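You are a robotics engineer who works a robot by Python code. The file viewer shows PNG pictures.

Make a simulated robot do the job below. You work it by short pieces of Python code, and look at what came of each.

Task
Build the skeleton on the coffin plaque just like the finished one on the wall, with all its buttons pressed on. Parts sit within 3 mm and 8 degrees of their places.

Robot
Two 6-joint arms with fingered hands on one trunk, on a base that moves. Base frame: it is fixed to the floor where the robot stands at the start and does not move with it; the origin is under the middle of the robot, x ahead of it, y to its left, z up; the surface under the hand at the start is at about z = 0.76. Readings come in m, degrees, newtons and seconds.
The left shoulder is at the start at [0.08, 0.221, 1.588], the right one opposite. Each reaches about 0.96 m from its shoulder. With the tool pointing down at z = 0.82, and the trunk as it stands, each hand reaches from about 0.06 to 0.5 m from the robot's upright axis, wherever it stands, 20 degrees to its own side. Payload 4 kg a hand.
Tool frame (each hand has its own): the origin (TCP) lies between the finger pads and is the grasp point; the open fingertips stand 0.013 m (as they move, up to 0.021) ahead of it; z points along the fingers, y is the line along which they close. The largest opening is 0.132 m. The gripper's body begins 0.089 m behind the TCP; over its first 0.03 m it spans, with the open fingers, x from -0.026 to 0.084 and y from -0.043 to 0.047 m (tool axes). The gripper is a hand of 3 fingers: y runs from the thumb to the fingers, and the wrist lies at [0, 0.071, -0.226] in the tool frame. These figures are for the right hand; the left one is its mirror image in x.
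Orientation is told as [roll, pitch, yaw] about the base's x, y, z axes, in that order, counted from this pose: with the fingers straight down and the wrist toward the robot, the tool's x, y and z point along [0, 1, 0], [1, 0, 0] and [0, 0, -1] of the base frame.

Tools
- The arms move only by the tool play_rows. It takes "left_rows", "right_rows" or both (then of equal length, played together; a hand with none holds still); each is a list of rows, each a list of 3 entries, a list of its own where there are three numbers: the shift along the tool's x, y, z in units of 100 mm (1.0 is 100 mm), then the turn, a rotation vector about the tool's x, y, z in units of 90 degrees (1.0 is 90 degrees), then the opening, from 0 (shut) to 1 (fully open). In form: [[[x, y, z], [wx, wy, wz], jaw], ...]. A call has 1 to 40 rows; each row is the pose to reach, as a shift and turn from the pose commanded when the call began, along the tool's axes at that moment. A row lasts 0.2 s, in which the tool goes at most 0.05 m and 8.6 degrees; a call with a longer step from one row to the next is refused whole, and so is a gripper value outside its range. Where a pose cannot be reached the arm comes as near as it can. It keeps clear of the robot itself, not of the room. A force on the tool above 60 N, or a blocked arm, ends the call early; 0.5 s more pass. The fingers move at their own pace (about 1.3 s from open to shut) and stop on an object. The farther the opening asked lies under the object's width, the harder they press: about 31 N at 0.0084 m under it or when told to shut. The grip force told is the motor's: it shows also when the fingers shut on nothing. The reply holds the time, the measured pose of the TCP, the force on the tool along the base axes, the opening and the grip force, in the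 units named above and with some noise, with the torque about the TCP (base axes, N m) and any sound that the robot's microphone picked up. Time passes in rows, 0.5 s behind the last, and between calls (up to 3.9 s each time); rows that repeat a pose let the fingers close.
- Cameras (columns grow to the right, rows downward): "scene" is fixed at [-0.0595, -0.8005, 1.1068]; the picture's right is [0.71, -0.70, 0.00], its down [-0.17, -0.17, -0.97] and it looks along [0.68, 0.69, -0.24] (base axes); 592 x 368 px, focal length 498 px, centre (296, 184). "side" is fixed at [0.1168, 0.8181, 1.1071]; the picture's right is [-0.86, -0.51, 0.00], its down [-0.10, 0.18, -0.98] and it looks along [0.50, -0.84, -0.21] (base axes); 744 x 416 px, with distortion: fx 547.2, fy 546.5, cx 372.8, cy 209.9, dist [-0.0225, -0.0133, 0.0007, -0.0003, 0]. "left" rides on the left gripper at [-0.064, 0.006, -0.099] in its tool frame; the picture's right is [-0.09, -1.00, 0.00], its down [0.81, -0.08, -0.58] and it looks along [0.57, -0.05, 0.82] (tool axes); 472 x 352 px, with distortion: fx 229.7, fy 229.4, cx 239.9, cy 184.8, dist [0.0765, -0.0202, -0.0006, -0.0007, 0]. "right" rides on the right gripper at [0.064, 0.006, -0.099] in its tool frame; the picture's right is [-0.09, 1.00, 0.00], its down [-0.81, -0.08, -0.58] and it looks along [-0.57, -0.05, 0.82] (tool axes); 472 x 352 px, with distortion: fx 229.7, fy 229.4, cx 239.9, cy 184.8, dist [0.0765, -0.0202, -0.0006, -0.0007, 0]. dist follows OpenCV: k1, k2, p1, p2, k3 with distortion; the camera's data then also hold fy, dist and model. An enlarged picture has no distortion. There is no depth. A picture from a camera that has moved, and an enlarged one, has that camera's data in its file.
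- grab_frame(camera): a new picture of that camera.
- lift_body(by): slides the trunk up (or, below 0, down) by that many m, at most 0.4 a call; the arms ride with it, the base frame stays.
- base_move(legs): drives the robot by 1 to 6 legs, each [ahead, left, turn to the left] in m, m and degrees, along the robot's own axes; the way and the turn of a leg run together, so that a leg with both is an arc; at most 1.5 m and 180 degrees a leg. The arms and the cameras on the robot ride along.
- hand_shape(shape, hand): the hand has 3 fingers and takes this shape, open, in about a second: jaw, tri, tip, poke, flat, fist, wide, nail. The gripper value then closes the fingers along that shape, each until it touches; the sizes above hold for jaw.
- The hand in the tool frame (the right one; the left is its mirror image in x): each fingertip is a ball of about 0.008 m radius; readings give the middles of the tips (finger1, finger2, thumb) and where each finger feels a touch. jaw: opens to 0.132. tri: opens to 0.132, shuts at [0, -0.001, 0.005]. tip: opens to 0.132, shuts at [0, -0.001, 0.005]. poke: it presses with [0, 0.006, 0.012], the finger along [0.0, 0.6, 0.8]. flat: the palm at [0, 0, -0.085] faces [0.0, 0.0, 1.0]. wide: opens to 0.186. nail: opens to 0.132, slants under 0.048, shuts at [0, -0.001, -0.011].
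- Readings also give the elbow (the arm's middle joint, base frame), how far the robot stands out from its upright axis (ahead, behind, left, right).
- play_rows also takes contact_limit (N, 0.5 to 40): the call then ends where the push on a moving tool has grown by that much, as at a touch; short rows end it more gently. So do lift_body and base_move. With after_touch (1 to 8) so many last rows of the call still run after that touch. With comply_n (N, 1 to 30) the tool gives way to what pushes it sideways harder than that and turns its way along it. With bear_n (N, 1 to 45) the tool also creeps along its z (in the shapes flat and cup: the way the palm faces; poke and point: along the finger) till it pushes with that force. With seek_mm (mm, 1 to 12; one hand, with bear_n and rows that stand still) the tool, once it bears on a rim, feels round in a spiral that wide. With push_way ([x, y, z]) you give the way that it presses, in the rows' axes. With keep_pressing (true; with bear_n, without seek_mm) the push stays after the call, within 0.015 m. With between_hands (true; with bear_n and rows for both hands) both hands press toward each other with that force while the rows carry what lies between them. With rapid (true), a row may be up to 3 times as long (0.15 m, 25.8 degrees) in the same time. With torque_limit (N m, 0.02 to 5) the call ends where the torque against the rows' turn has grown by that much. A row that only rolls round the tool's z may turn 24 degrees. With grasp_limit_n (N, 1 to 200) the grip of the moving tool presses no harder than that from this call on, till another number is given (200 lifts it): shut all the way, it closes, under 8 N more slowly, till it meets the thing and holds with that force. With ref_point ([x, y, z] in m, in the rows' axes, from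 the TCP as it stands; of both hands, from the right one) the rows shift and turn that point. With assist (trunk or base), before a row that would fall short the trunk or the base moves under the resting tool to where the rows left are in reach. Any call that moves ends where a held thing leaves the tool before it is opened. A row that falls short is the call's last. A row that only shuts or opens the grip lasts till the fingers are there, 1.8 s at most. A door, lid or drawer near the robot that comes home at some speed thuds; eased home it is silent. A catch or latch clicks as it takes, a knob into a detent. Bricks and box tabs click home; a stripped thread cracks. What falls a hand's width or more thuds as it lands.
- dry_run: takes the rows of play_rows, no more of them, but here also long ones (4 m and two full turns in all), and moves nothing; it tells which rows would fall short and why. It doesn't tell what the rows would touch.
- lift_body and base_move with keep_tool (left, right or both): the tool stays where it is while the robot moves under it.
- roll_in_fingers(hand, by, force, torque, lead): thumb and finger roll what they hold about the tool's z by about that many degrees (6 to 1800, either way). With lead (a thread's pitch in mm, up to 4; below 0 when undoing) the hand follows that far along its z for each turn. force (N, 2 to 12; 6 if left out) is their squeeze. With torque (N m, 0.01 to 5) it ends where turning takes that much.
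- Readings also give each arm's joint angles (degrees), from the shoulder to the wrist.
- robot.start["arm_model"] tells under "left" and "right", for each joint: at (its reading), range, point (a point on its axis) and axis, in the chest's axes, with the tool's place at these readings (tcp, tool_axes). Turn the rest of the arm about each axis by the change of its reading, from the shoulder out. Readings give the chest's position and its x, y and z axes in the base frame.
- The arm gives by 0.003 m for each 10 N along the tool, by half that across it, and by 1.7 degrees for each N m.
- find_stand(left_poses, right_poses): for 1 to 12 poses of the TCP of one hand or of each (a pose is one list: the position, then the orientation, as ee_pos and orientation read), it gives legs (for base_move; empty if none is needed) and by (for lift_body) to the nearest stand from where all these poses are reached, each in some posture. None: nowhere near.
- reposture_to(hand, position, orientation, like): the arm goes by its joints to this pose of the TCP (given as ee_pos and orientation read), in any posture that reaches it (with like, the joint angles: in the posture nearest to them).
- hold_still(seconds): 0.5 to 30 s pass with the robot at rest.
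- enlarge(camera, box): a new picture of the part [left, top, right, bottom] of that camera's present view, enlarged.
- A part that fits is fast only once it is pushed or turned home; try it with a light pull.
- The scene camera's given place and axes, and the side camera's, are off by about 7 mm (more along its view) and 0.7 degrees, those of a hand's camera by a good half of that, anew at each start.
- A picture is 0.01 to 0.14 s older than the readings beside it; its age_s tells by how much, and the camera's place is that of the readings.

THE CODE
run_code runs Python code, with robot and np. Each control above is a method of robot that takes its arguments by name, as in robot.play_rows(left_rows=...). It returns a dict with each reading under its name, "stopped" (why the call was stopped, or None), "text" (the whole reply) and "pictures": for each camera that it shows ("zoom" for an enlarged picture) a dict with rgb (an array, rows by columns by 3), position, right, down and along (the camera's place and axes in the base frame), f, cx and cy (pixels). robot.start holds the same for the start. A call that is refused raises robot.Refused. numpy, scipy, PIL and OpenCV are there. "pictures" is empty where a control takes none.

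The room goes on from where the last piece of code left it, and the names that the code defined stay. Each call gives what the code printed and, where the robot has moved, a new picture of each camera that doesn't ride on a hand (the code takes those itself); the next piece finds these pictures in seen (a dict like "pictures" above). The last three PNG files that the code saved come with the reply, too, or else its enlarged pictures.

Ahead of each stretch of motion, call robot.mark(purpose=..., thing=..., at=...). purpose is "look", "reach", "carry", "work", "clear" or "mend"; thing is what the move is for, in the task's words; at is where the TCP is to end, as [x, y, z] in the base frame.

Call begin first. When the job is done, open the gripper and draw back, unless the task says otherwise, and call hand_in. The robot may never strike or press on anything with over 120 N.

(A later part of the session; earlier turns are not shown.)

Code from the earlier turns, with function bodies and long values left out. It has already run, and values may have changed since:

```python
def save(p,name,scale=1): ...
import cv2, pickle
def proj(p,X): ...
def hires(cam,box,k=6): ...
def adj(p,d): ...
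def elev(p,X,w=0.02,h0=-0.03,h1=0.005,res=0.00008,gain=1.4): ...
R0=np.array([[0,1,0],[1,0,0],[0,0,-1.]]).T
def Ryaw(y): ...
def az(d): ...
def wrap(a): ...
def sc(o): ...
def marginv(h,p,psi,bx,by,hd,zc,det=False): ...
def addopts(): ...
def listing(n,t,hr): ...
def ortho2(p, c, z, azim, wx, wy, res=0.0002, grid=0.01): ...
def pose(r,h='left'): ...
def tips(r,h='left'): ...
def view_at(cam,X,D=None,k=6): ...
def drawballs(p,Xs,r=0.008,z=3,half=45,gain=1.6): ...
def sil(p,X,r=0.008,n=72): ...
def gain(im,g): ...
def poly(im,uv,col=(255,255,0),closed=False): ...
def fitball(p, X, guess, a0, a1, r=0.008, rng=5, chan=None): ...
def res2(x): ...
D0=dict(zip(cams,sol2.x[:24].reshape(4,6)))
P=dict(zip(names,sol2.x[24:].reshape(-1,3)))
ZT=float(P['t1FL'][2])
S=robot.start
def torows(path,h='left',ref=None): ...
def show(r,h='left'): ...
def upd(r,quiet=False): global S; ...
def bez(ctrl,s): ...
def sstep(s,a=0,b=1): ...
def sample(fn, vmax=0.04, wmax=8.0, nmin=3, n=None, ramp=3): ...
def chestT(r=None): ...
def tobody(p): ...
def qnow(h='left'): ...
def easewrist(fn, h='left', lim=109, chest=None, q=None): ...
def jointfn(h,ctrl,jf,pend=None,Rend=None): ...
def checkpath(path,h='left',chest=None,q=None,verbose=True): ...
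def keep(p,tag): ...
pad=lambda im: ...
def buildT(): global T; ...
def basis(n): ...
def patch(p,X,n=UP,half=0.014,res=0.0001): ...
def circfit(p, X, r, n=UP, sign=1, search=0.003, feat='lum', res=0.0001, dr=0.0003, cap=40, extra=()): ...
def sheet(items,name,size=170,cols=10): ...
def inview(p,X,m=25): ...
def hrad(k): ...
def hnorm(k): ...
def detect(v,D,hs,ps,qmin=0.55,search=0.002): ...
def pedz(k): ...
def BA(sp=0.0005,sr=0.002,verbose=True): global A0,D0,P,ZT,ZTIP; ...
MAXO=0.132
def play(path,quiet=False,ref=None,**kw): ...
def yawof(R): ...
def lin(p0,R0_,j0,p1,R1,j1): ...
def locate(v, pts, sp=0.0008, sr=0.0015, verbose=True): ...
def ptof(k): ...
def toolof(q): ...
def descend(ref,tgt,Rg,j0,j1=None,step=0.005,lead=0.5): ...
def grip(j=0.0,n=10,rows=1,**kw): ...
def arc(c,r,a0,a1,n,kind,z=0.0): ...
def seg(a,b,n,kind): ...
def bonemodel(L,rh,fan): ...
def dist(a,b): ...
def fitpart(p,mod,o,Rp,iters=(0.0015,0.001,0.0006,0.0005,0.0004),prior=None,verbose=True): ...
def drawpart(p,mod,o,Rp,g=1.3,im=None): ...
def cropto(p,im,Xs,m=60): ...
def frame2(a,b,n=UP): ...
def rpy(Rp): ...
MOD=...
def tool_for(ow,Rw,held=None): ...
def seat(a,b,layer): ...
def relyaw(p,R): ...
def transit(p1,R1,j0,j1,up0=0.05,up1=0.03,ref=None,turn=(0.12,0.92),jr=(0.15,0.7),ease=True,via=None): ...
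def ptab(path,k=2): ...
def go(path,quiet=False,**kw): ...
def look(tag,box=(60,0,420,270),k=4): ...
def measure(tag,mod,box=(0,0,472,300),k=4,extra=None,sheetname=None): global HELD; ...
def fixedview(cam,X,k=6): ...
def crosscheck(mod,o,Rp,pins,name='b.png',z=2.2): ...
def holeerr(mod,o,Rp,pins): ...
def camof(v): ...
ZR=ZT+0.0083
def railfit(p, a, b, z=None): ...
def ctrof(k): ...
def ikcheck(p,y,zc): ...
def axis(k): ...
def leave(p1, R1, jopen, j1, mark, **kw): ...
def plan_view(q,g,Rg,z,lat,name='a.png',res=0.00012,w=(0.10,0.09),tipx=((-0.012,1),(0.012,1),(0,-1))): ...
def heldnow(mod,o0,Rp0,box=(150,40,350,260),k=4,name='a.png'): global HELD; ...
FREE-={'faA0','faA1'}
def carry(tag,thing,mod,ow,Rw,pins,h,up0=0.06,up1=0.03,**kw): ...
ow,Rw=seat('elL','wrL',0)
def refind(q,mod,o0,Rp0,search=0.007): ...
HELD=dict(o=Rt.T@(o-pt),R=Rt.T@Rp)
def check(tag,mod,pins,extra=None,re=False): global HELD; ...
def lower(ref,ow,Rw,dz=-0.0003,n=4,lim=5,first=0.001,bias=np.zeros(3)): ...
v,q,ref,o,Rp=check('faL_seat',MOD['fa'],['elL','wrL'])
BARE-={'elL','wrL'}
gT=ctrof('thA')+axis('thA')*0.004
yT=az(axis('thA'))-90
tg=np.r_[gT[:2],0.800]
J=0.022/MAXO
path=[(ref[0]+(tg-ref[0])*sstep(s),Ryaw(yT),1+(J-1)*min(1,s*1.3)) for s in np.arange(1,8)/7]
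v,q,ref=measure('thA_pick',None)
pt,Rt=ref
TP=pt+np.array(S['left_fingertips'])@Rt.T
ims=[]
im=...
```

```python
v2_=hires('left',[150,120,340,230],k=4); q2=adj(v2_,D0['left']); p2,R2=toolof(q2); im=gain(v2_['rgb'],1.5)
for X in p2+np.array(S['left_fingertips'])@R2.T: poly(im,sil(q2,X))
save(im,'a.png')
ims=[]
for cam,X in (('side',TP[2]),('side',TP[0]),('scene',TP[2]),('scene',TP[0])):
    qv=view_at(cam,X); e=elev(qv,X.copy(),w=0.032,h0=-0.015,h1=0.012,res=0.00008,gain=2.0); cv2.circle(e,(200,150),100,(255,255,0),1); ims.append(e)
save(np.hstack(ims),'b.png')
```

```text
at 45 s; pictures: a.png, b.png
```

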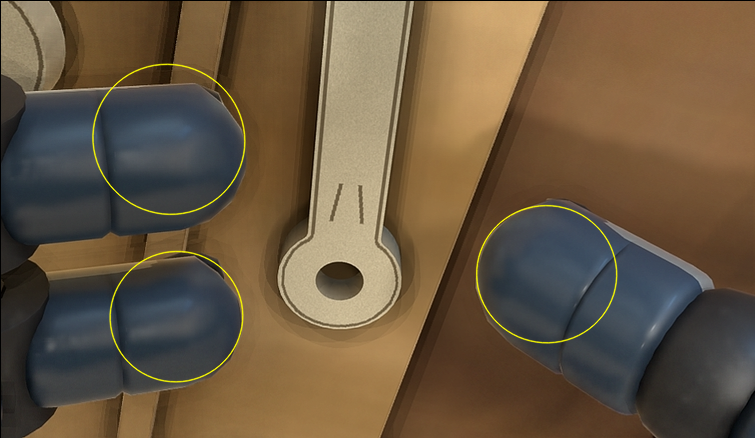

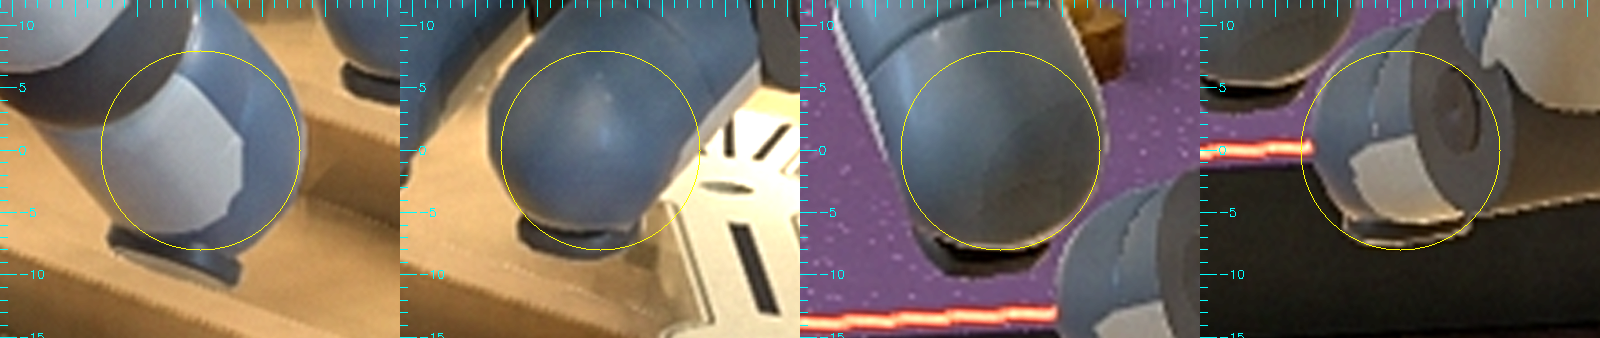

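```python
yE=az(axis('thA')); gE=ctrof('thA')-axis('thA')*0.0020; gE[2]=ZT+0.0125
robot.mark(purpose='reach',thing='thigh bone',at=gE.tolist())
upd(robot.lift_body(by=0.075)); upd(robot.hand_shape(shape='jaw',hand='left'),True)
JE=0.097/MAXO; p0,Rr=pose(S); tg=gE+[0,0,0.022]
f=lambda s:(bez([p0,np.r_[tg[:2],p0[2]],tg+[0,0,0.03],tg],s),Ryaw(yawof(Rr)+(yE-yawof(Rr))*sstep(s,0,0.85)),1+(JE-1)*sstep(s,0,0.6))
path=sample(f); go(path)
v,q,ref=measure('thA_pick2',None); pt,Rt=ref; print(pt,gE,rpy(Rt@R0.T),yE)
o,Rp=fitpart(q,MOD['th'],*frame2(P['thA0'],P['thA1'])); print(o,rpy(Rp))
plan_view(q,gE,Ryaw(yE),ZR,(0.0565,0.0515),w=(0.07,0.15),res=0.00015)
TP=pt+np.array(S['left_fingertips'])@Rt.T; ims=[]
for cam,X in (('side',TP[2]),('side',TP[1]),('scene',TP[2]),('scene',TP[0])):
    qv=view_at(cam,X); e=elev(qv,X.copy(),w=0.032,h0=-0.015,h1=0.012,res=0.0001,gain=2.0); cv2.circle(e,(160,120),80,(255,255,0),1); ims.append(e)
save(np.hstack(ims),'b.png')
```

```text
t 46.8 stop None pos [0.58, 0.0639, 0.8765] rpy [-0.1, -0.3, -95.0] F [-0.5, -0.1, -0.4] T [0.01, 0.0, 0.01] open 0.0215 grip 0.1
  tips [[-0.012, 0.0195, -0.0114], [0.0119, 0.019, -0.0108], [-0.0004, -0.0199, -0.0128]] q [7.8, -10.3, 0.0, 94.2, -38.1, -95.1, -74.1] chest [0.1122, -0.0543, 1.5534]
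  | stops so far: 1
rows 15 ikerr 0.0000 margins [ 86.  56.  53. 126.  -3.  99.] maxstep [1. 1. 4. 4. 3. 7.] end [  21.    2.   70.    1. -112.    2.]
Traceback (most recent call last):
  File "code48", line 7, in <module>
    path=sample(f); go(path)
                    ~~^^^^^^
  File "code33", line 28, in go
    if 'every row is in reach' not in d: raise Exception(d)
                                         ^^^^^^^^^^^^^^^^^^
Exception: left hand would fall short: row 9, 10, 11, 12 (row 9: joint 5 at its end (1 is at the shoulder); short by 0.001 m and 4.0 degrees; another posture of the arm reaches the last pose; with assist the robot looks for a place from which the rows are in reach)
left fingertips at the last pose, as now bent (base frame): [[0.641, 0.045, 0.798], [0.643, 0.069, 0.798], [0.501, 0.071, 0.799]]
at 48 s; pictures: scene, side
```

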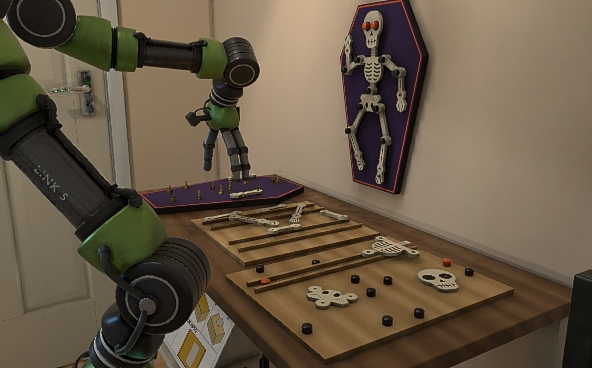

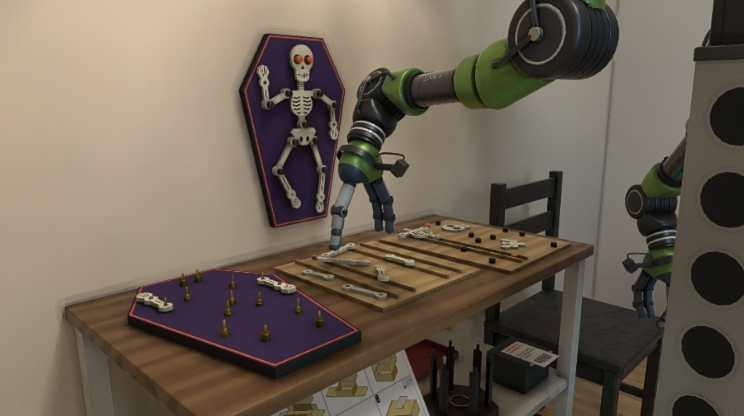

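```python
p0,Rr=pose(S); tg=gE+[0,0,0.020]
f=lambda s:(bez([p0,np.r_[tg[:2],0.815],np.r_[tg[:2],0.815],tg],s),Ryaw(yawof(Rr)+(yE-yawof(Rr))*sstep(s,0,1.0)),1+(JE-1)*sstep(s,0,0.6))
path=sample(f); go(path)
v,q,ref=measure('thA_pick2',None); pt,Rt=ref; print(pt,gE,rpy(Rt@R0.T),yE)
o,Rp=fitpart(q,MOD['th'],*frame2(P['thA0'],P['thA1'])); print(o,rpy(Rp))
plan_view(q,gE,Ryaw(yE),ZR,(0.0565,0.0515),w=(0.07,0.15),res=0.00015)
TP=pt+np.array(S['left_fingertips'])@Rt.T; ims=[]
for cam,X in (('side',TP[2]),('side',TP[1]),('scene',TP[2]),('scene',TP[0])):
    qv=view_at(cam,X); e=elev(qv,X.copy(),w=0.032,h0=-0.015,h1=0.012,res=0.0001,gain=2.0); cv2.circle(e,(160,120),80,(255,255,0),1); ims.append(e)
save(np.hstack(ims),'b.png')
```

```text
rows 15 ikerr 0.0000 margins [ 86.  56.  54. 126.   3.  99.] maxstep [1. 1. 3. 4. 3. 6.] end [  21.    2.   69.    1. -111.    2.]
t 51.2 stop None pos [0.5743, 0.0641, 0.8012] rpy [0.3, -0.1, -5.4] F [0.6, -0.5, -0.8] T [0.0, 0.02, -0.01] open 0.0976 grip 0.1
  tips [[-0.0119, 0.0572, 0.006], [0.0126, 0.057, 0.005], [0.0002, -0.0571, 0.0038]] q [21.1, 1.9, 0.0, 68.5, 1.1, -110.3, 2.1] chest [0.1125, -0.054, 1.5534]
  | left joints allow a turn about the tool's z of: [180.0, -170.0] | stops so far: 1
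['shA0', 'thA0', 'thA1', 'uaA0', 'p_knR']
locate n 5 dpos [0.73 1.06 0.64] drot [-0.03  0.07 -0.12] res px [0.3 0.1 0.6 0.4 0.3]
[0.5746 0.0638 0.8012] [0.5731 0.0634 0.7818] [ 0.2  -0.12 -5.48] -5.342059209200612
fit: inliers 253/256 med 0.019 mm off [-0.03  0.04  0.03]
[0.5751 0.0631 0.7759] [-0.8   0.07 -5.35]
at 51 s; pictures: scene, side, a.png, b.png
```

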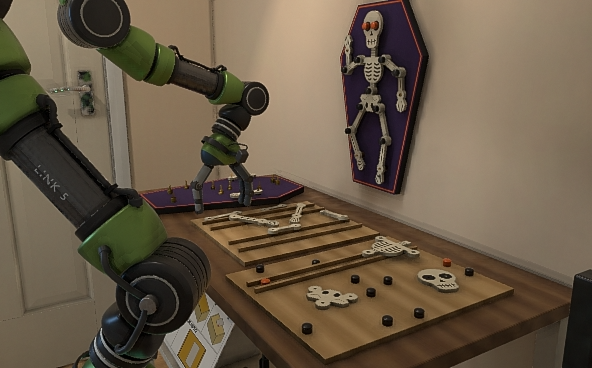

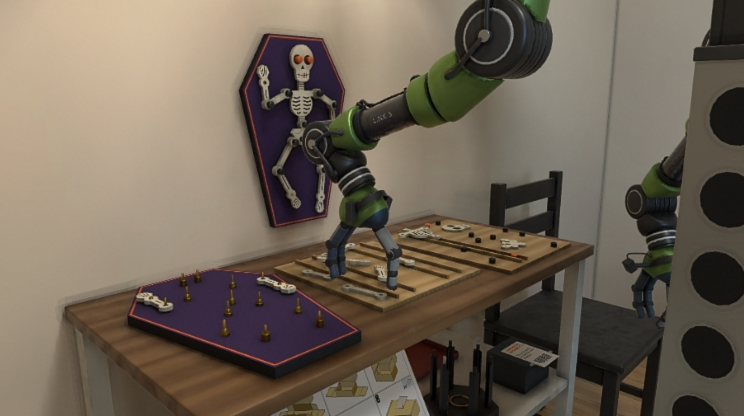

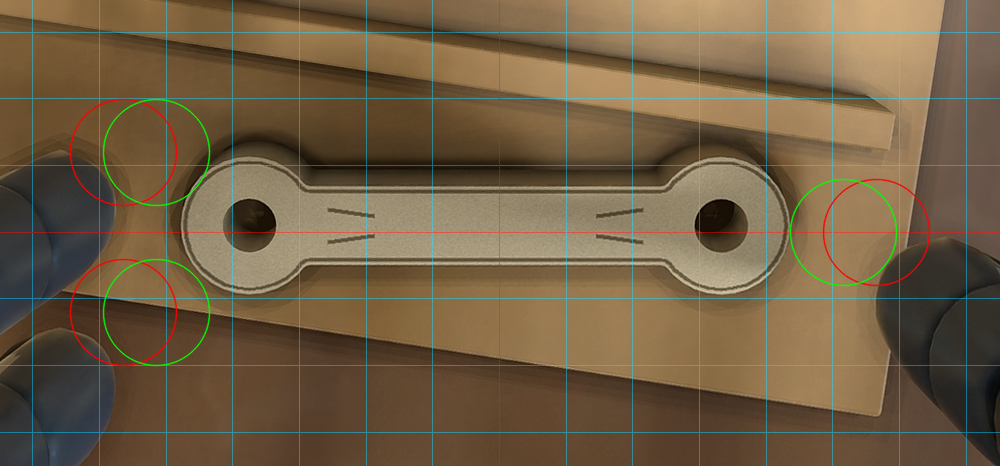

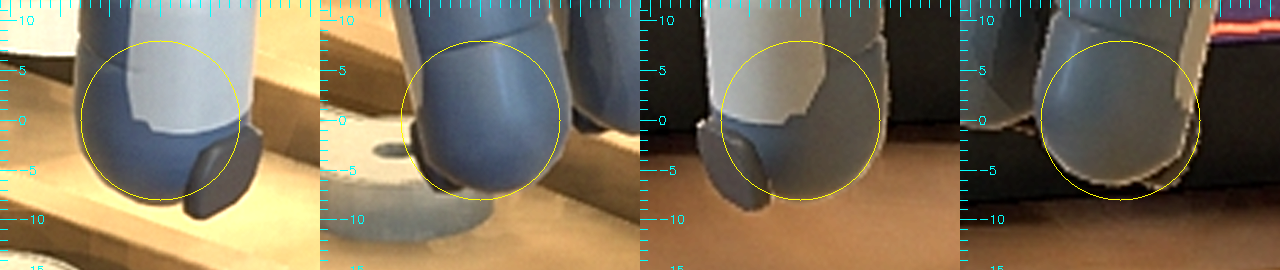

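```python
gE[2]=0.7800
play(descend(ref,gE,Ryaw(yE),JE,0.094/MAXO,step=0.004),ref=ref,contact_limit=2)
grip(0.0,4)
def heldnow(mod,o0,Rp0,box=(60,40,420,260),k=3,name='a.png',search=0.005):
    global HELD
    v=hires('left',list(box),k=k); ob,_=detect(v,D0['left'],sorted(FREE),sorted(BARE),search=0.003)
    q=locate(v,[(ptof(k),uv) for k,uv in ob.items()]) if len(ob)>1 else adj(v,D0['left']); pt,Rt=toolof(q)
    o,Rp=refind(q,mod,o0,Rp0,search); HELD=dict(o=Rt.T@(o-pt),R=Rt.T@Rp)
    print('tool',pt,'part',o,rpy(Rp),'in tool',np.round(HELD['o']*1000,2),rpy(np.diag([1,-1,-1])@HELD['R']))
    if name: save(drawpart(q,mod,o,Rp),name,0.8)
    return (pt,Rt),o,Rp
FREE-={'thA0','thA1'}
ref,o,Rp=heldnow(MOD['th'],o,Rp)
```

```text
t 53.2 stop stopped in row 6 (left hand): the force on the tool changed by as much as was asked; the commanded pose now lies on the row's line, as far along as the tool got pos [0.5723, 0.0636, 0.7827] rpy [0.2, -0.1, -5.5] F [-0.1, -0.4, 0.0] T [0.0, 0.02, 0.0] open 0.094 grip 0.0
  tips [[-0.0124, 0.0554, 0.0052], [0.012, 0.0561, 0.0046], [0.0002, -0.0563, 0.0043]] q [20.9, 3.1, 0.0, 63.6, 1.2, -106.5, 2.1] chest [0.1127, -0.0541, 1.5534]
  | left joints allow a turn about the tool's z of: [170.0, -170.0] | stops so far: 1 | stopped in row 6 (left hand): the force on the tool changed by as much as was asked; the commanded pose now lies on the row's line, as far along as the tool got
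t 54.5 stop None pos [0.5703, 0.063, 0.7831] rpy [0.3, -0.1, -5.5] F [-0.5, -0.2, 1.8] T [-0.02, 0.03, 0.0] open 0.0805 grip 4.1
  tips [[-0.012, 0.0492, 0.0049], [0.0118, 0.0493, 0.0048], [-0.0007, -0.0495, 0.0038]] q [20.9, 3.1, 0.0, 63.7, 1.3, -106.6, 2.2] chest [0.112, -0.0541, 1.5534]
  | left_mean force: [-0.19, -0.1, 1.14] | left_touch: [[-0.008, 0.0464, 0.0087], [0.007, 0.0455, 0.0082], [0.0011, -0.0438, 0.0087]] | right_mean force: [-0.3, -0.1, 0.06] | left joints allow a turn about the tool's z of: [170.0, -170.0] | stops so far: 1
hole q [1.0, 0.86] [np.float64(4.08), np.float64(4.08)]
fit: inliers 212/256 med 0.013 mm off [-0.05 -0.01  0.  ]
tool [0.5715 0.0627 0.7833] part [0.5737 0.0628 0.776 ] [-0.08  0.11 -6.29] in tool [0.21 2.24 7.3 ] [ -0.37   0.17 -90.76]
at 55 s; pictures: scene, side, a.png
```

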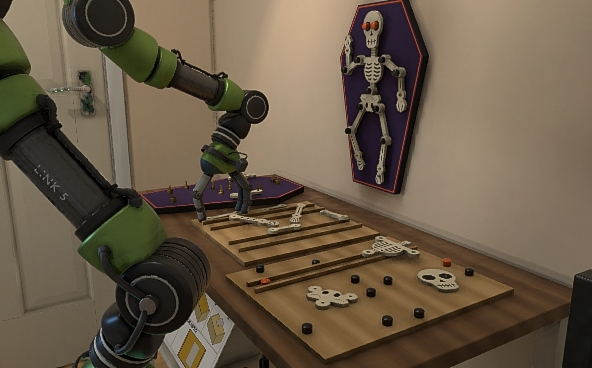

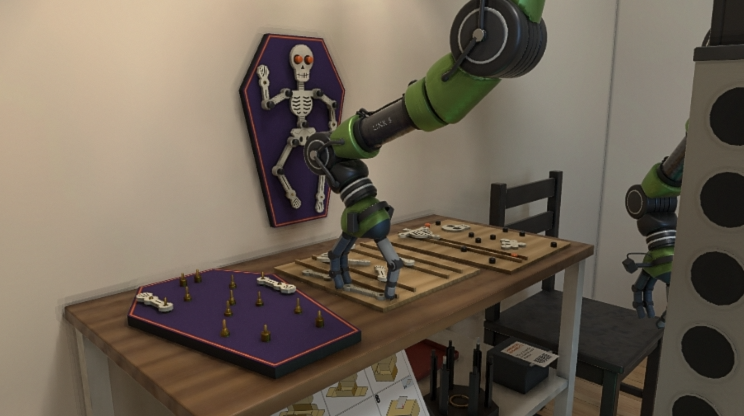

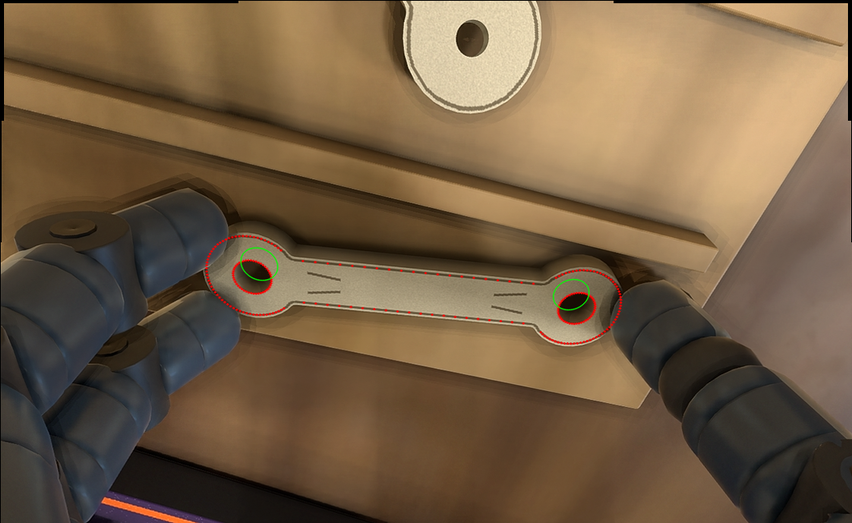

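```python
robot.mark(purpose='carry',thing='thigh bone',at=[float(x) for x in (P['hipL']+P['knL'])/2])
def liftby(ref,hs,j=0,**kw): return play([(ref[0]+[0,0,h],ref[1],j) for h in hs],ref=ref,**kw)
liftby(ref,[0.003,0.007,0.007,0.007,0.007])
ref,o,Rp=heldnow(MOD['th'],o+[0,0,0.006],Rp,name=None)
ims=[gain(view_at(cam,o)['rgb'],1.5)[60:330] for cam in ('side','scene')]; save(np.hstack(ims),'b.png',1.3)
```

```text
t 55.7 stop stopped in row 4 (left hand): the held thing left the tool; the commanded pose is now the measured one pos [0.5732, 0.0628, 0.7906] rpy [-0.1, 0.3, -5.4] F [-0.1, 0.8, -0.3] T [0.02, 0.03, 0.0] open 0.057 grip 0.1
  tips [[-0.0117, 0.0387, 0.0054], [0.0119, 0.0364, 0.0046], [0.0002, -0.0357, 0.0042]] q [21.1, 2.8, 0.0, 65.1, 1.4, -108.1, 1.8] chest [0.1124, -0.054, 1.5534]
  | left_mean force: [0.09, -0.32, -0.12] | right_mean force: [-0.13, -0.1, 0.09] | left joints allow a turn about the tool's z of: [170.0, -170.0] | stops so far: 1 | stopped in row 4 (left hand): the held thing left the tool; the commanded pose is now the measured one
hole q [0.14, 0.19] [np.float64(4.09), np.float64(4.17)]
fit: inliers 68/256 med 0.020 mm off [ 4.39 -1.5  -0.93]
tool [0.5725 0.0634 0.7876] part [0.5759 0.0589 0.783 ] [38.15  0.2  -6.69] in tool [-4.1   3.83  4.65] [ 38.33   0.05 -91.29]
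at 57 s; pictures: scene, side, b.png
```

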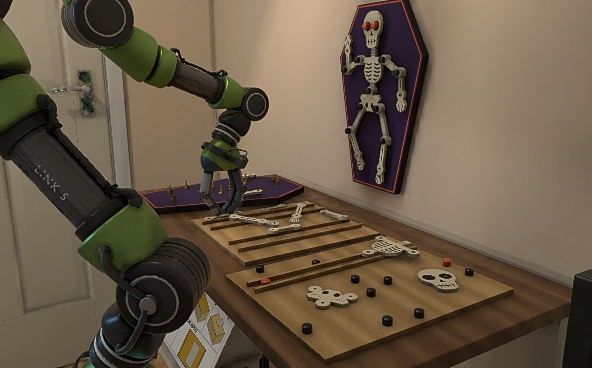

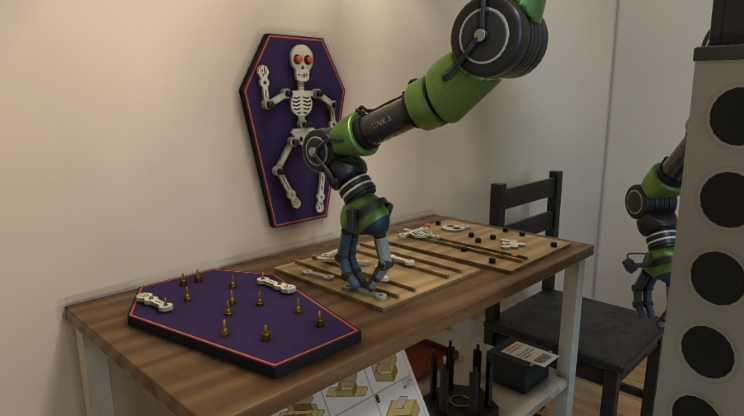

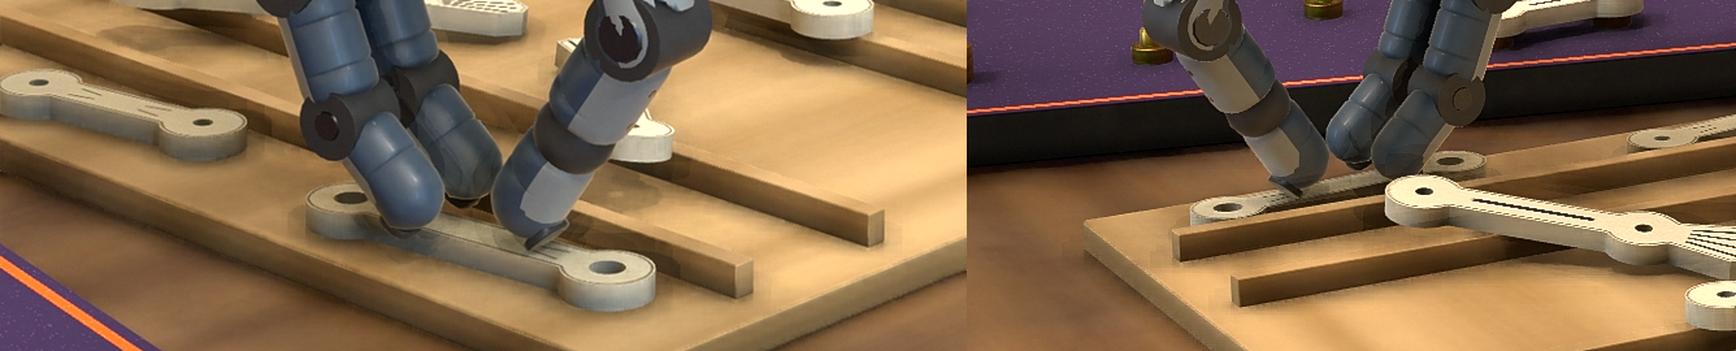

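```python
FREE-={'thA0','thA1'}
gT=ctrof('thA')+axis('thA')*0.006; yT=az(axis('thA'))+90
robot.mark(purpose='mend',thing='thigh bone',at=[float(gT[0]),float(gT[1]),0.769])
p0,Rr=pose(S); tg=np.r_[gT[:2],0.812]
f=lambda s:(bez([p0,p0+[0,0,0.018],tg,tg],s),Ryaw(yawof(Rr)+(yT-yawof(Rr))*sstep(s,0.15,1.0)),0.95*sstep(s,0.3,1.0))
go(sample(f)); upd(robot.hand_shape(shape='nail',hand='left'),True)
v,q,ref=measure('thA_pick3',None,k=3); pt,Rt=ref
o,Rp=refind(q,MOD['th'],*frame2(P['thA0'],P['thA1'])); print(pt,o,rpy(Rp),ctrof('thA'))
gT=o+Rp[:,0]*0.006; yT=az(Rp[:,0])+90
plan_view(q,gT,Ryaw(yT),ZR,(0.018,0.011),w=(0.11,0.08),res=0.00018)
```

```text
rows 15 ikerr 0.0000 margins [ 73.  58.  66. 125.   4. 101.] maxstep [1. 1. 3. 4. 4. 6.] end [ 34.  -8.  81.  39. -84.  71.]
t 61.1 stop None pos [0.5794, 0.0641, 0.811] rpy [-0.3, 0.0, 84.5] F [-0.1, -0.7, -0.3] T [0.03, 0.02, -0.01] open 0.1233 grip 0.0
  tips [[-0.013, 0.0708, 0.0048], [0.0116, 0.0711, 0.0053], [0.0003, -0.0707, 0.0038]] q [34.3, -8.1, 0.0, 80.8, 39.4, -83.6, 70.1] chest [0.1119, -0.0539, 1.5534]
  | left joints allow a turn about the tool's z of: [270.0, -80.0] | stops so far: 1
['shA0', 'shA1']
locate n 2 dpos [-1.28 -1.27 -0.4 ] drot [-0.04  0.02 -0.01] res px [0.3 0.1]
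hole q [1.0, 1.0] [np.float64(4.05), np.float64(4.06)]
fit: inliers 251/256 med 0.017 mm off [-0.05  0.01  0.  ]
[0.5797 0.0625 0.8104] [0.5752 0.0633 0.7757] [ 0.4   0.26 -6.85] [0.5751 0.0632 0.7757]
at 62 s; pictures: scene, side, a.png
```

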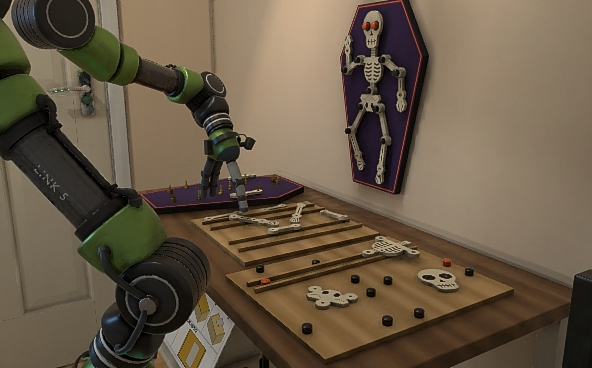

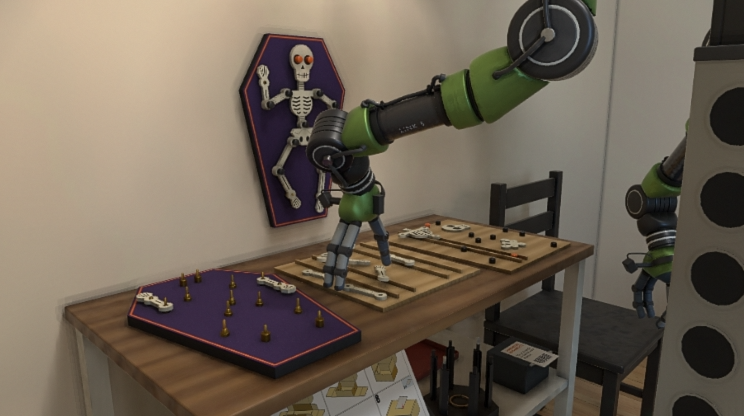

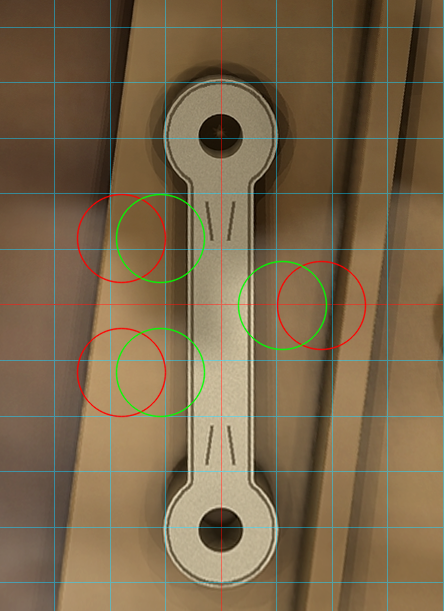

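```python
oT,RT=o.copy(),Rp.copy()
Rg=Ryaw(yT); gT=oT+RT[:,0]*0.010+Rg[:,1]*0.0016; J=0.009/MAXO
tg=np.r_[gT[:2],0.7825]
path=[(ref[0]+(tg-ref[0])*s**1.5,Rg,J) for s in np.arange(1,9)/8]+[(tg,Rg,J)]
play(path,ref=ref,grasp_limit_n=200)
def selfloc(mod,o0,R0_,box=(60,0,420,260),k=3,tag='x'):
    # locate the hand from a resting part of known pose
    v=look(tag,box,k); v['obs'],_=detect(v,D0['left'],sorted(FREE),sorted(BARE),search=0.003); q=adj(v,D0['left'])
    pts=[(ptof(k),uv) for k,uv in v['obs'].items()]
    for h in o0+mod['holes']@R0_.T:
        c=circfit(q,h,mod['rh'],R0_[:,2],search=0.004)
        if c['q']>0.5: pts.append((h,proj(q,c['X'])))
    q=locate(v,pts); return v,q,toolof(q)
v,q,ref=selfloc(MOD['th'],oT,RT); pt,Rt=ref; print(pt,tg)
TP=pt+np.array(S['left_fingertips'])@Rt.T; im=gain(v['rgb'],1.3)
for X in TP: poly(im,sil(q,X))
save(im[:,250:850],'a.png')
ims=[]
for cam in ('side','scene'):
    qv=view_at(cam,pt); im=gain(qv['rgb'],1.8)[60:330]; ims.append(im[:,im.shape[1]//2-170:im.shape[1]//2+170])
save(np.hstack(ims),'b.png',2.2)
```

```text
t 64.4 stop None pos [0.5851, 0.0639, 0.7835] rpy [-0.1, 0.1, 83.5] F [0.2, 0.0, -0.6] T [0.03, 0.0, -0.02] open 0.0096 grip 0.1
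  tips [[-0.0119, 0.0112, -0.0112], [0.0127, 0.0117, -0.0121], [-0.0001, -0.0124, -0.014]] q [34.4, -4.9, 0.0, 72.5, 39.6, -80.4, 66.1] chest [0.1121, -0.0539, 1.5534]
  | left joints allow a turn about the tool's z of: [260.0, -80.0] | stops so far: 1
locate n 2 dpos [-1.6  -0.87 -0.37] drot [-0.02  0.04 -0.01] res px [0.1 0. ]
[0.5857 0.0638 0.7832] [0.5853 0.0637 0.7825]
at 64 s; pictures: scene, side, a.png, b.png
```

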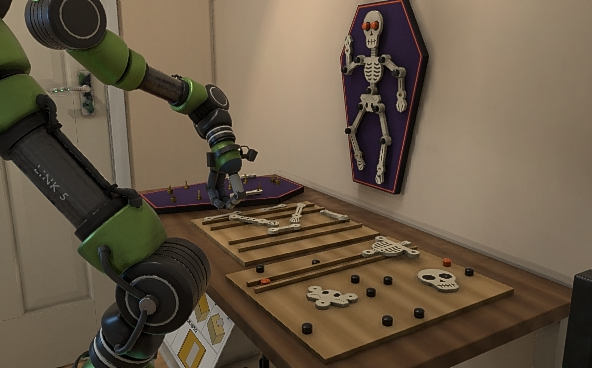

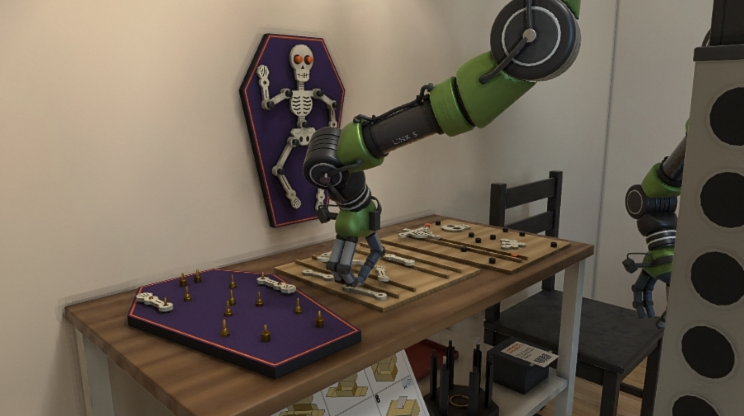

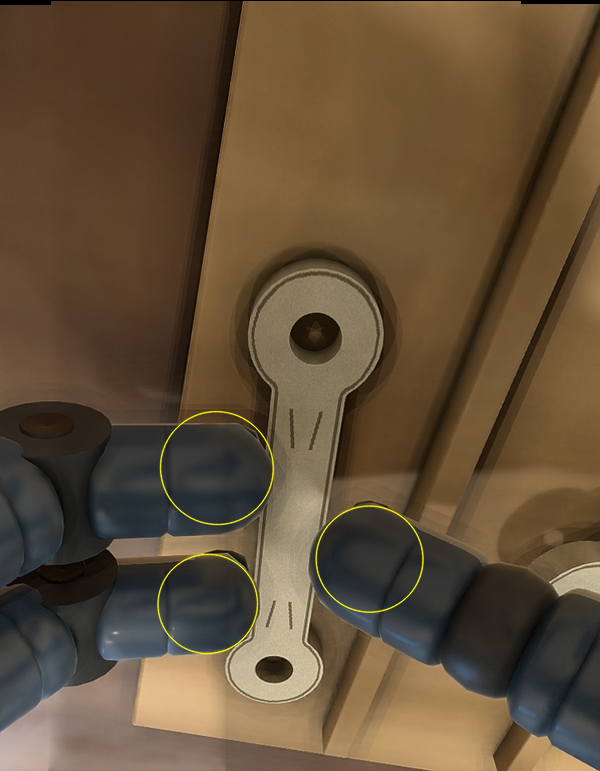

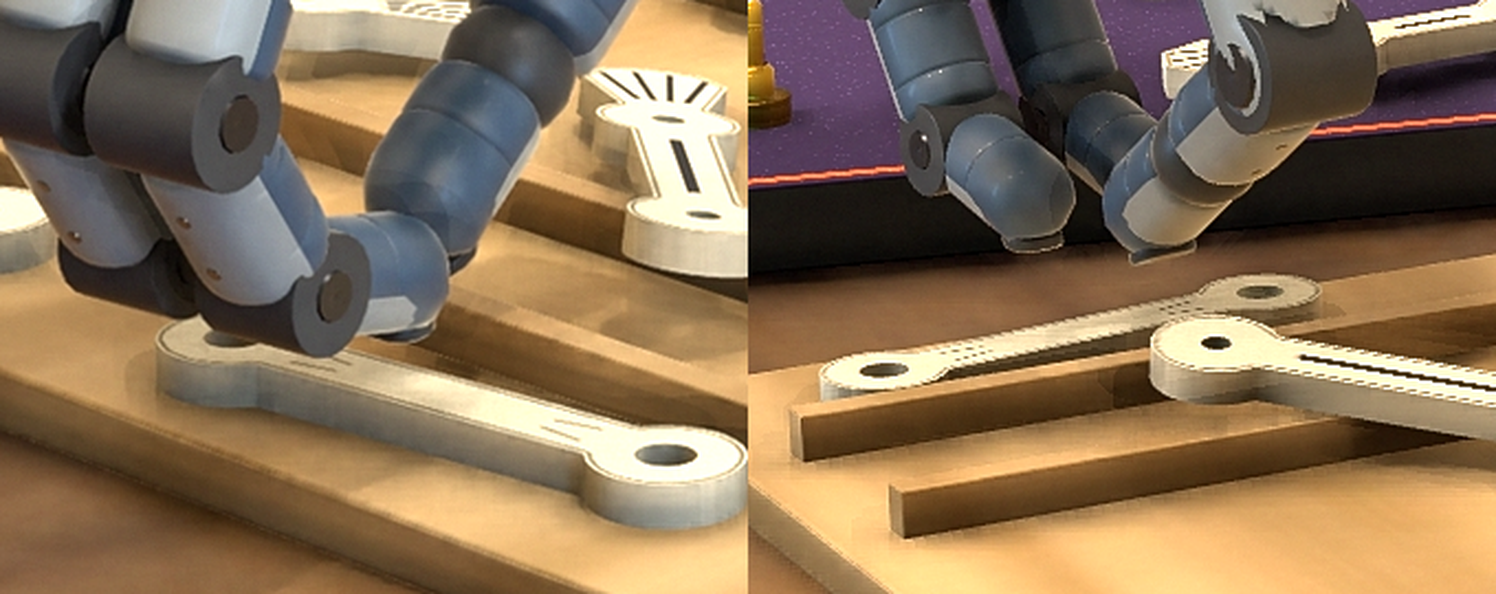

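```python
tg=np.r_[gT[:2],0.7655]
play(descend(ref,tg,Rg,J,step=0.0035),ref=ref,contact_limit=3)
grip(0.0,5,bear_n=3)
ref,o,Rp=heldnow(MOD['th'],oT,RT)
ims=[]
for cam in ('side','scene'):
    qv=view_at(cam,ref[0]); im=gain(qv['rgb'],1.8)[90:290]; ims.append(im[:,im.shape[1]//2-170:im.shape[1]//2+170])
save(np.hstack(ims),'b.png',2.2)
```

```text
t 66.4 stop stopped in row 6 (left hand): the force on the tool changed by as much as was asked; the commanded pose now lies on the row's line, as far along as the tool got pos [0.5848, 0.0652, 0.7679] rpy [0.3, 0.4, 82.9] F [-0.5, -0.1, 0.4] T [-0.01, 0.01, 0.01] open 0.0091 grip 0.2
  tips [[-0.0119, 0.0125, -0.0106], [0.0119, 0.0115, -0.0111], [-0.0001, -0.0143, -0.0119]] q [34.7, -3.1, 0.0, 67.5, 39.9, -78.9, 63.7] chest [0.1123, -0.0539, 1.5534]
  | left_touch: [-, -, [-0.0001, -0.0065, -0.007]] | left joints allow a turn about the tool's z of: [260.0, -80.0] | stops so far: 1 | stopped in row 6 (left hand): the force on the tool changed by as much as was asked; the commanded pose now lies on the row's line, as far along as the tool got
t 67.4 stop None pos [0.5848, 0.0633, 0.7675] rpy [0.3, 0.4, 82.9] F [0.7, -0.8, 3.2] T [-0.06, -0.01, -0.04] open 0.0067 grip 4.9
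  tips [[-0.0123, 0.0107, -0.011], [0.0125, 0.011, -0.0111], [0.0007, -0.012, -0.0127]] q [34.5, -3.1, 0.0, 67.4, 40.0, -78.7, 63.7] chest [0.1118, -0.0541, 1.5534]
  | left_touch: [[-0.0126, 0.0045, -0.0069], [0.011, 0.0053, -0.0067], [-0.0002, -0.0076, -0.0073]] | left joints allow a turn about the tool's z of: [260.0, -80.0] | stops so far: 1
hole q [1.0, 0.86] [np.float64(4.04), np.float64(4.07)]
fit: inliers 202/256 med 0.022 mm off [-0.06 -0.    0.  ]
tool [0.5847 0.0634 0.7669] part [0.5747 0.0637 0.7756] [ 0.14  0.28 -6.26] in tool [ 9.95 -1.06 -8.65] [   0.56    0.08 -179.13]
at 67 s; pictures: scene, side, a.png, b.png
```

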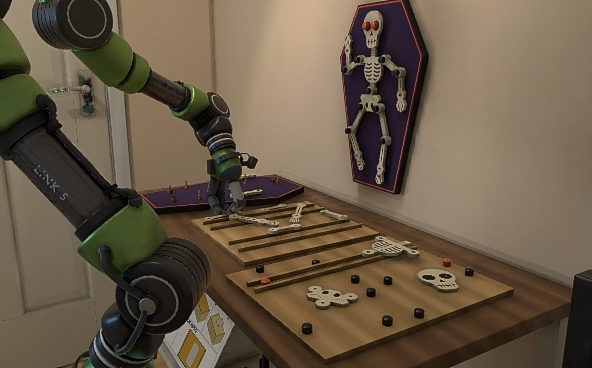

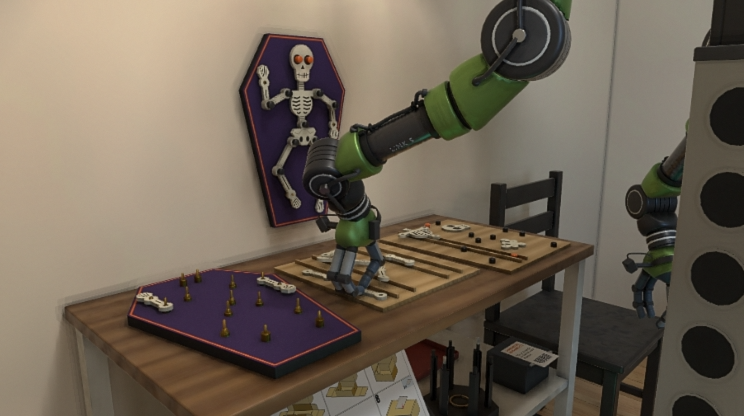

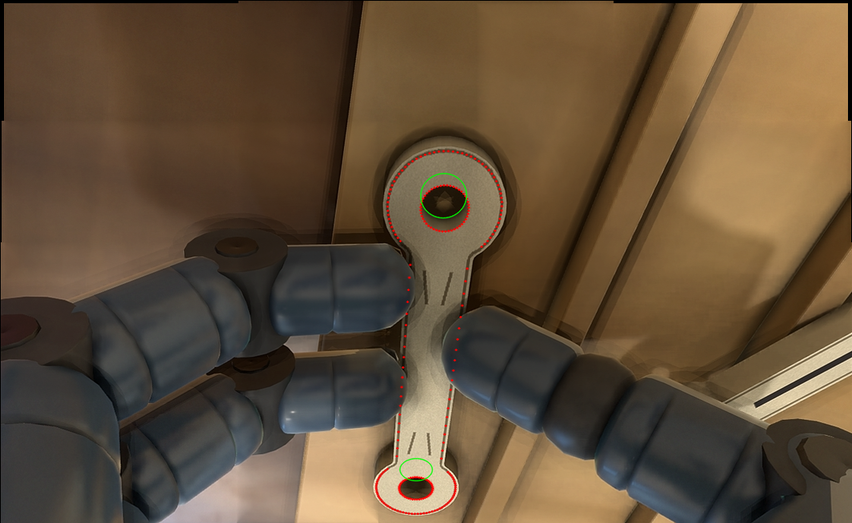

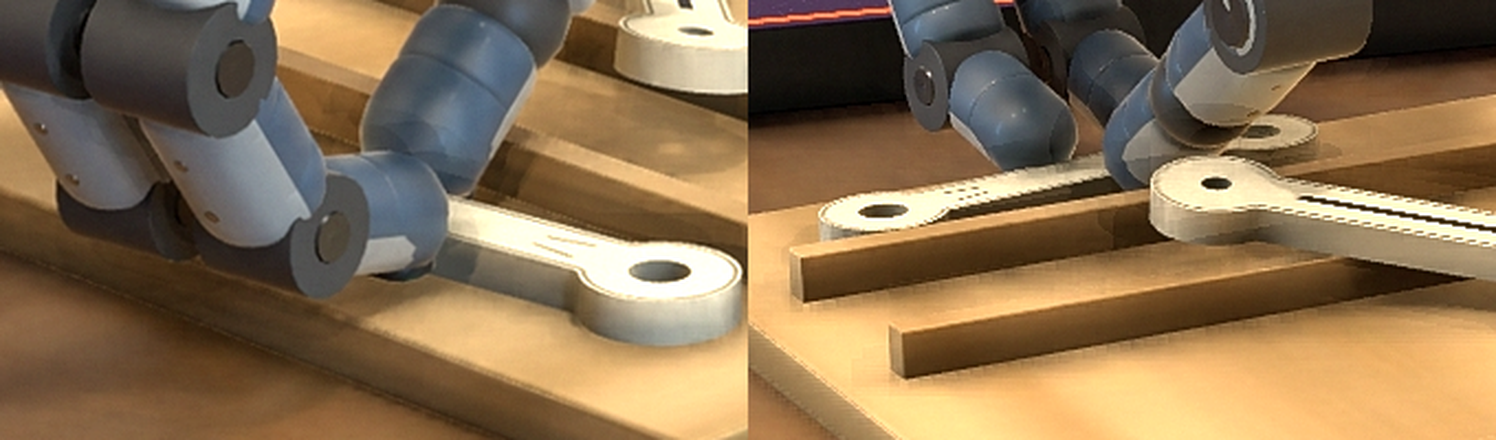

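```python
robot.mark(purpose='carry',thing='thigh bone',at=[float(x) for x in (P['hipR']+P['knR'])/2])
liftby(ref,[0.002,0.005,0.009,0.009,0.009])
def sidelook(X,name='b.png',y0=90,y1=290,w=170,z=2.2):
    ims=[]
    for cam in ('side','scene'):
        qv=view_at(cam,X); u,v_=proj(qv,X).astype(int); im=gain(qv['rgb'],1.8); im=np.pad(im,((200,200),(300,300),(0,0)))
        ims.append(im[200+v_-(y1-y0)//2:200+v_+(y1-y0)//2,300+u-w:300+u+w])
    save(np.hstack(ims),name,z)
ref,o,Rp=heldnow(MOD['th'],o+[0,0,0.006],Rp,name=None); sidelook(o)
```

```text
t 68.8 stop None pos [0.5854, 0.0641, 0.7753] rpy [0.3, 0.4, 82.9] F [-0.7, 0.3, -0.3] T [-0.01, 0.01, -0.03] open 0.0049 grip 5.2
  tips [[-0.0119, 0.0098, -0.0111], [0.0119, 0.0096, -0.0109], [-0.0006, -0.011, -0.0134]] q [34.6, -3.8, 0.0, 69.6, 39.8, -80.0, 64.7] chest [0.1122, -0.0538, 1.5534]
  | left_mean force: [0.0, -0.16, 0.32] | left_touch: [[-0.0123, 0.004, -0.0033], [0.0109, 0.004, -0.0043], [-0.0001, -0.0081, -0.003]] | right_mean force: [0.23, -0.04, -0.07] | left joints allow a turn about the tool's z of: [260.0, -80.0] | stops so far: 1
hole q [1.0, 0.54] [np.float64(3.93), np.float64(4.06)]
fit: inliers 211/256 med 0.021 mm off [-0.05  0.    0.  ]
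tool [0.5841 0.0641 0.7751] part [0.5738 0.0635 0.7811] [ 0.96 -1.13 -7.1 ] in tool [10.17 -1.95 -5.9 ] [  1.38  -1.41 179.94]
at 69 s; pictures: scene, side, b.png
```

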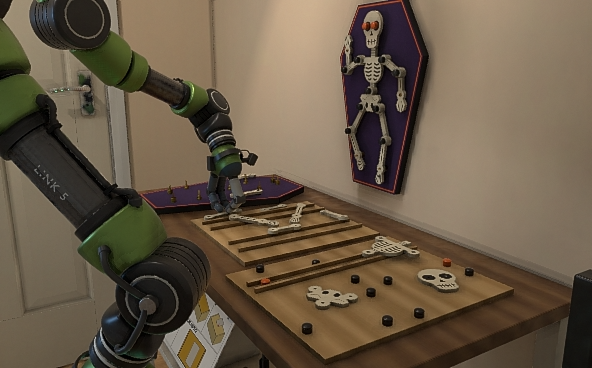

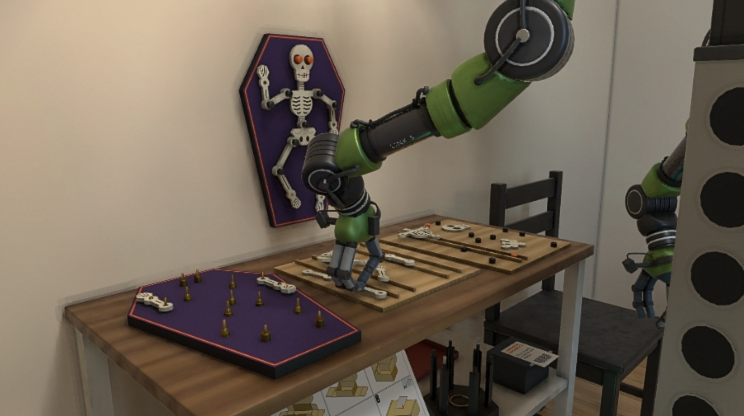

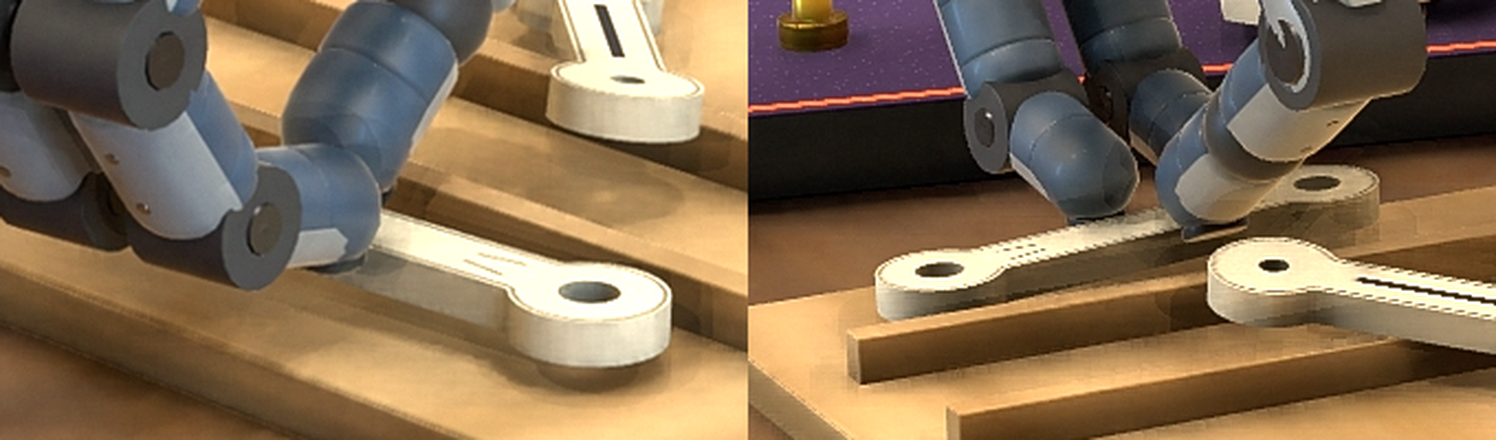

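```python
upd(robot.hold_still(seconds=1.5))
ref,o,Rp=heldnow(MOD['th'],o,Rp,name=None)
```

```text
t 70.3 stop None pos [0.5852, 0.0642, 0.7754] rpy [0.3, 0.4, 82.9] F [-0.5, 0.5, 0.3] T [-0.03, -0.05, -0.02] open 0.0049 grip 5.2
  tips [[-0.0119, 0.0098, -0.0111], [0.0119, 0.0096, -0.0109], [-0.0006, -0.011, -0.0134]] q [34.6, -3.8, 0.0, 69.7, 39.7, -80.1, 64.7] chest [0.1122, -0.0539, 1.5534]
  | left_mean force: [0.07, -0.07, -0.33] | left_touch: [[-0.0123, 0.0041, -0.0041], [0.0112, 0.0044, -0.0037], [0.0, -0.0081, -0.0032]] | right_mean force: [0.11, -0.02, 0.03] | stops so far: 1
hole q [1.0, 0.57] [np.float64(4.06), np.float64(4.08)]
fit: inliers 192/256 med 0.024 mm off [-0.06  0.    0.01]
tool [0.584  0.0641 0.7752] part [0.5735 0.0634 0.781 ] [ 1.24 -0.83 -7.16] in tool [10.29 -2.02 -5.71] [  1.67  -1.12 179.89]
at 70 s; pictures: scene, side, 640_zoom.png, 641_zoom.png, 642_zoom.png
```

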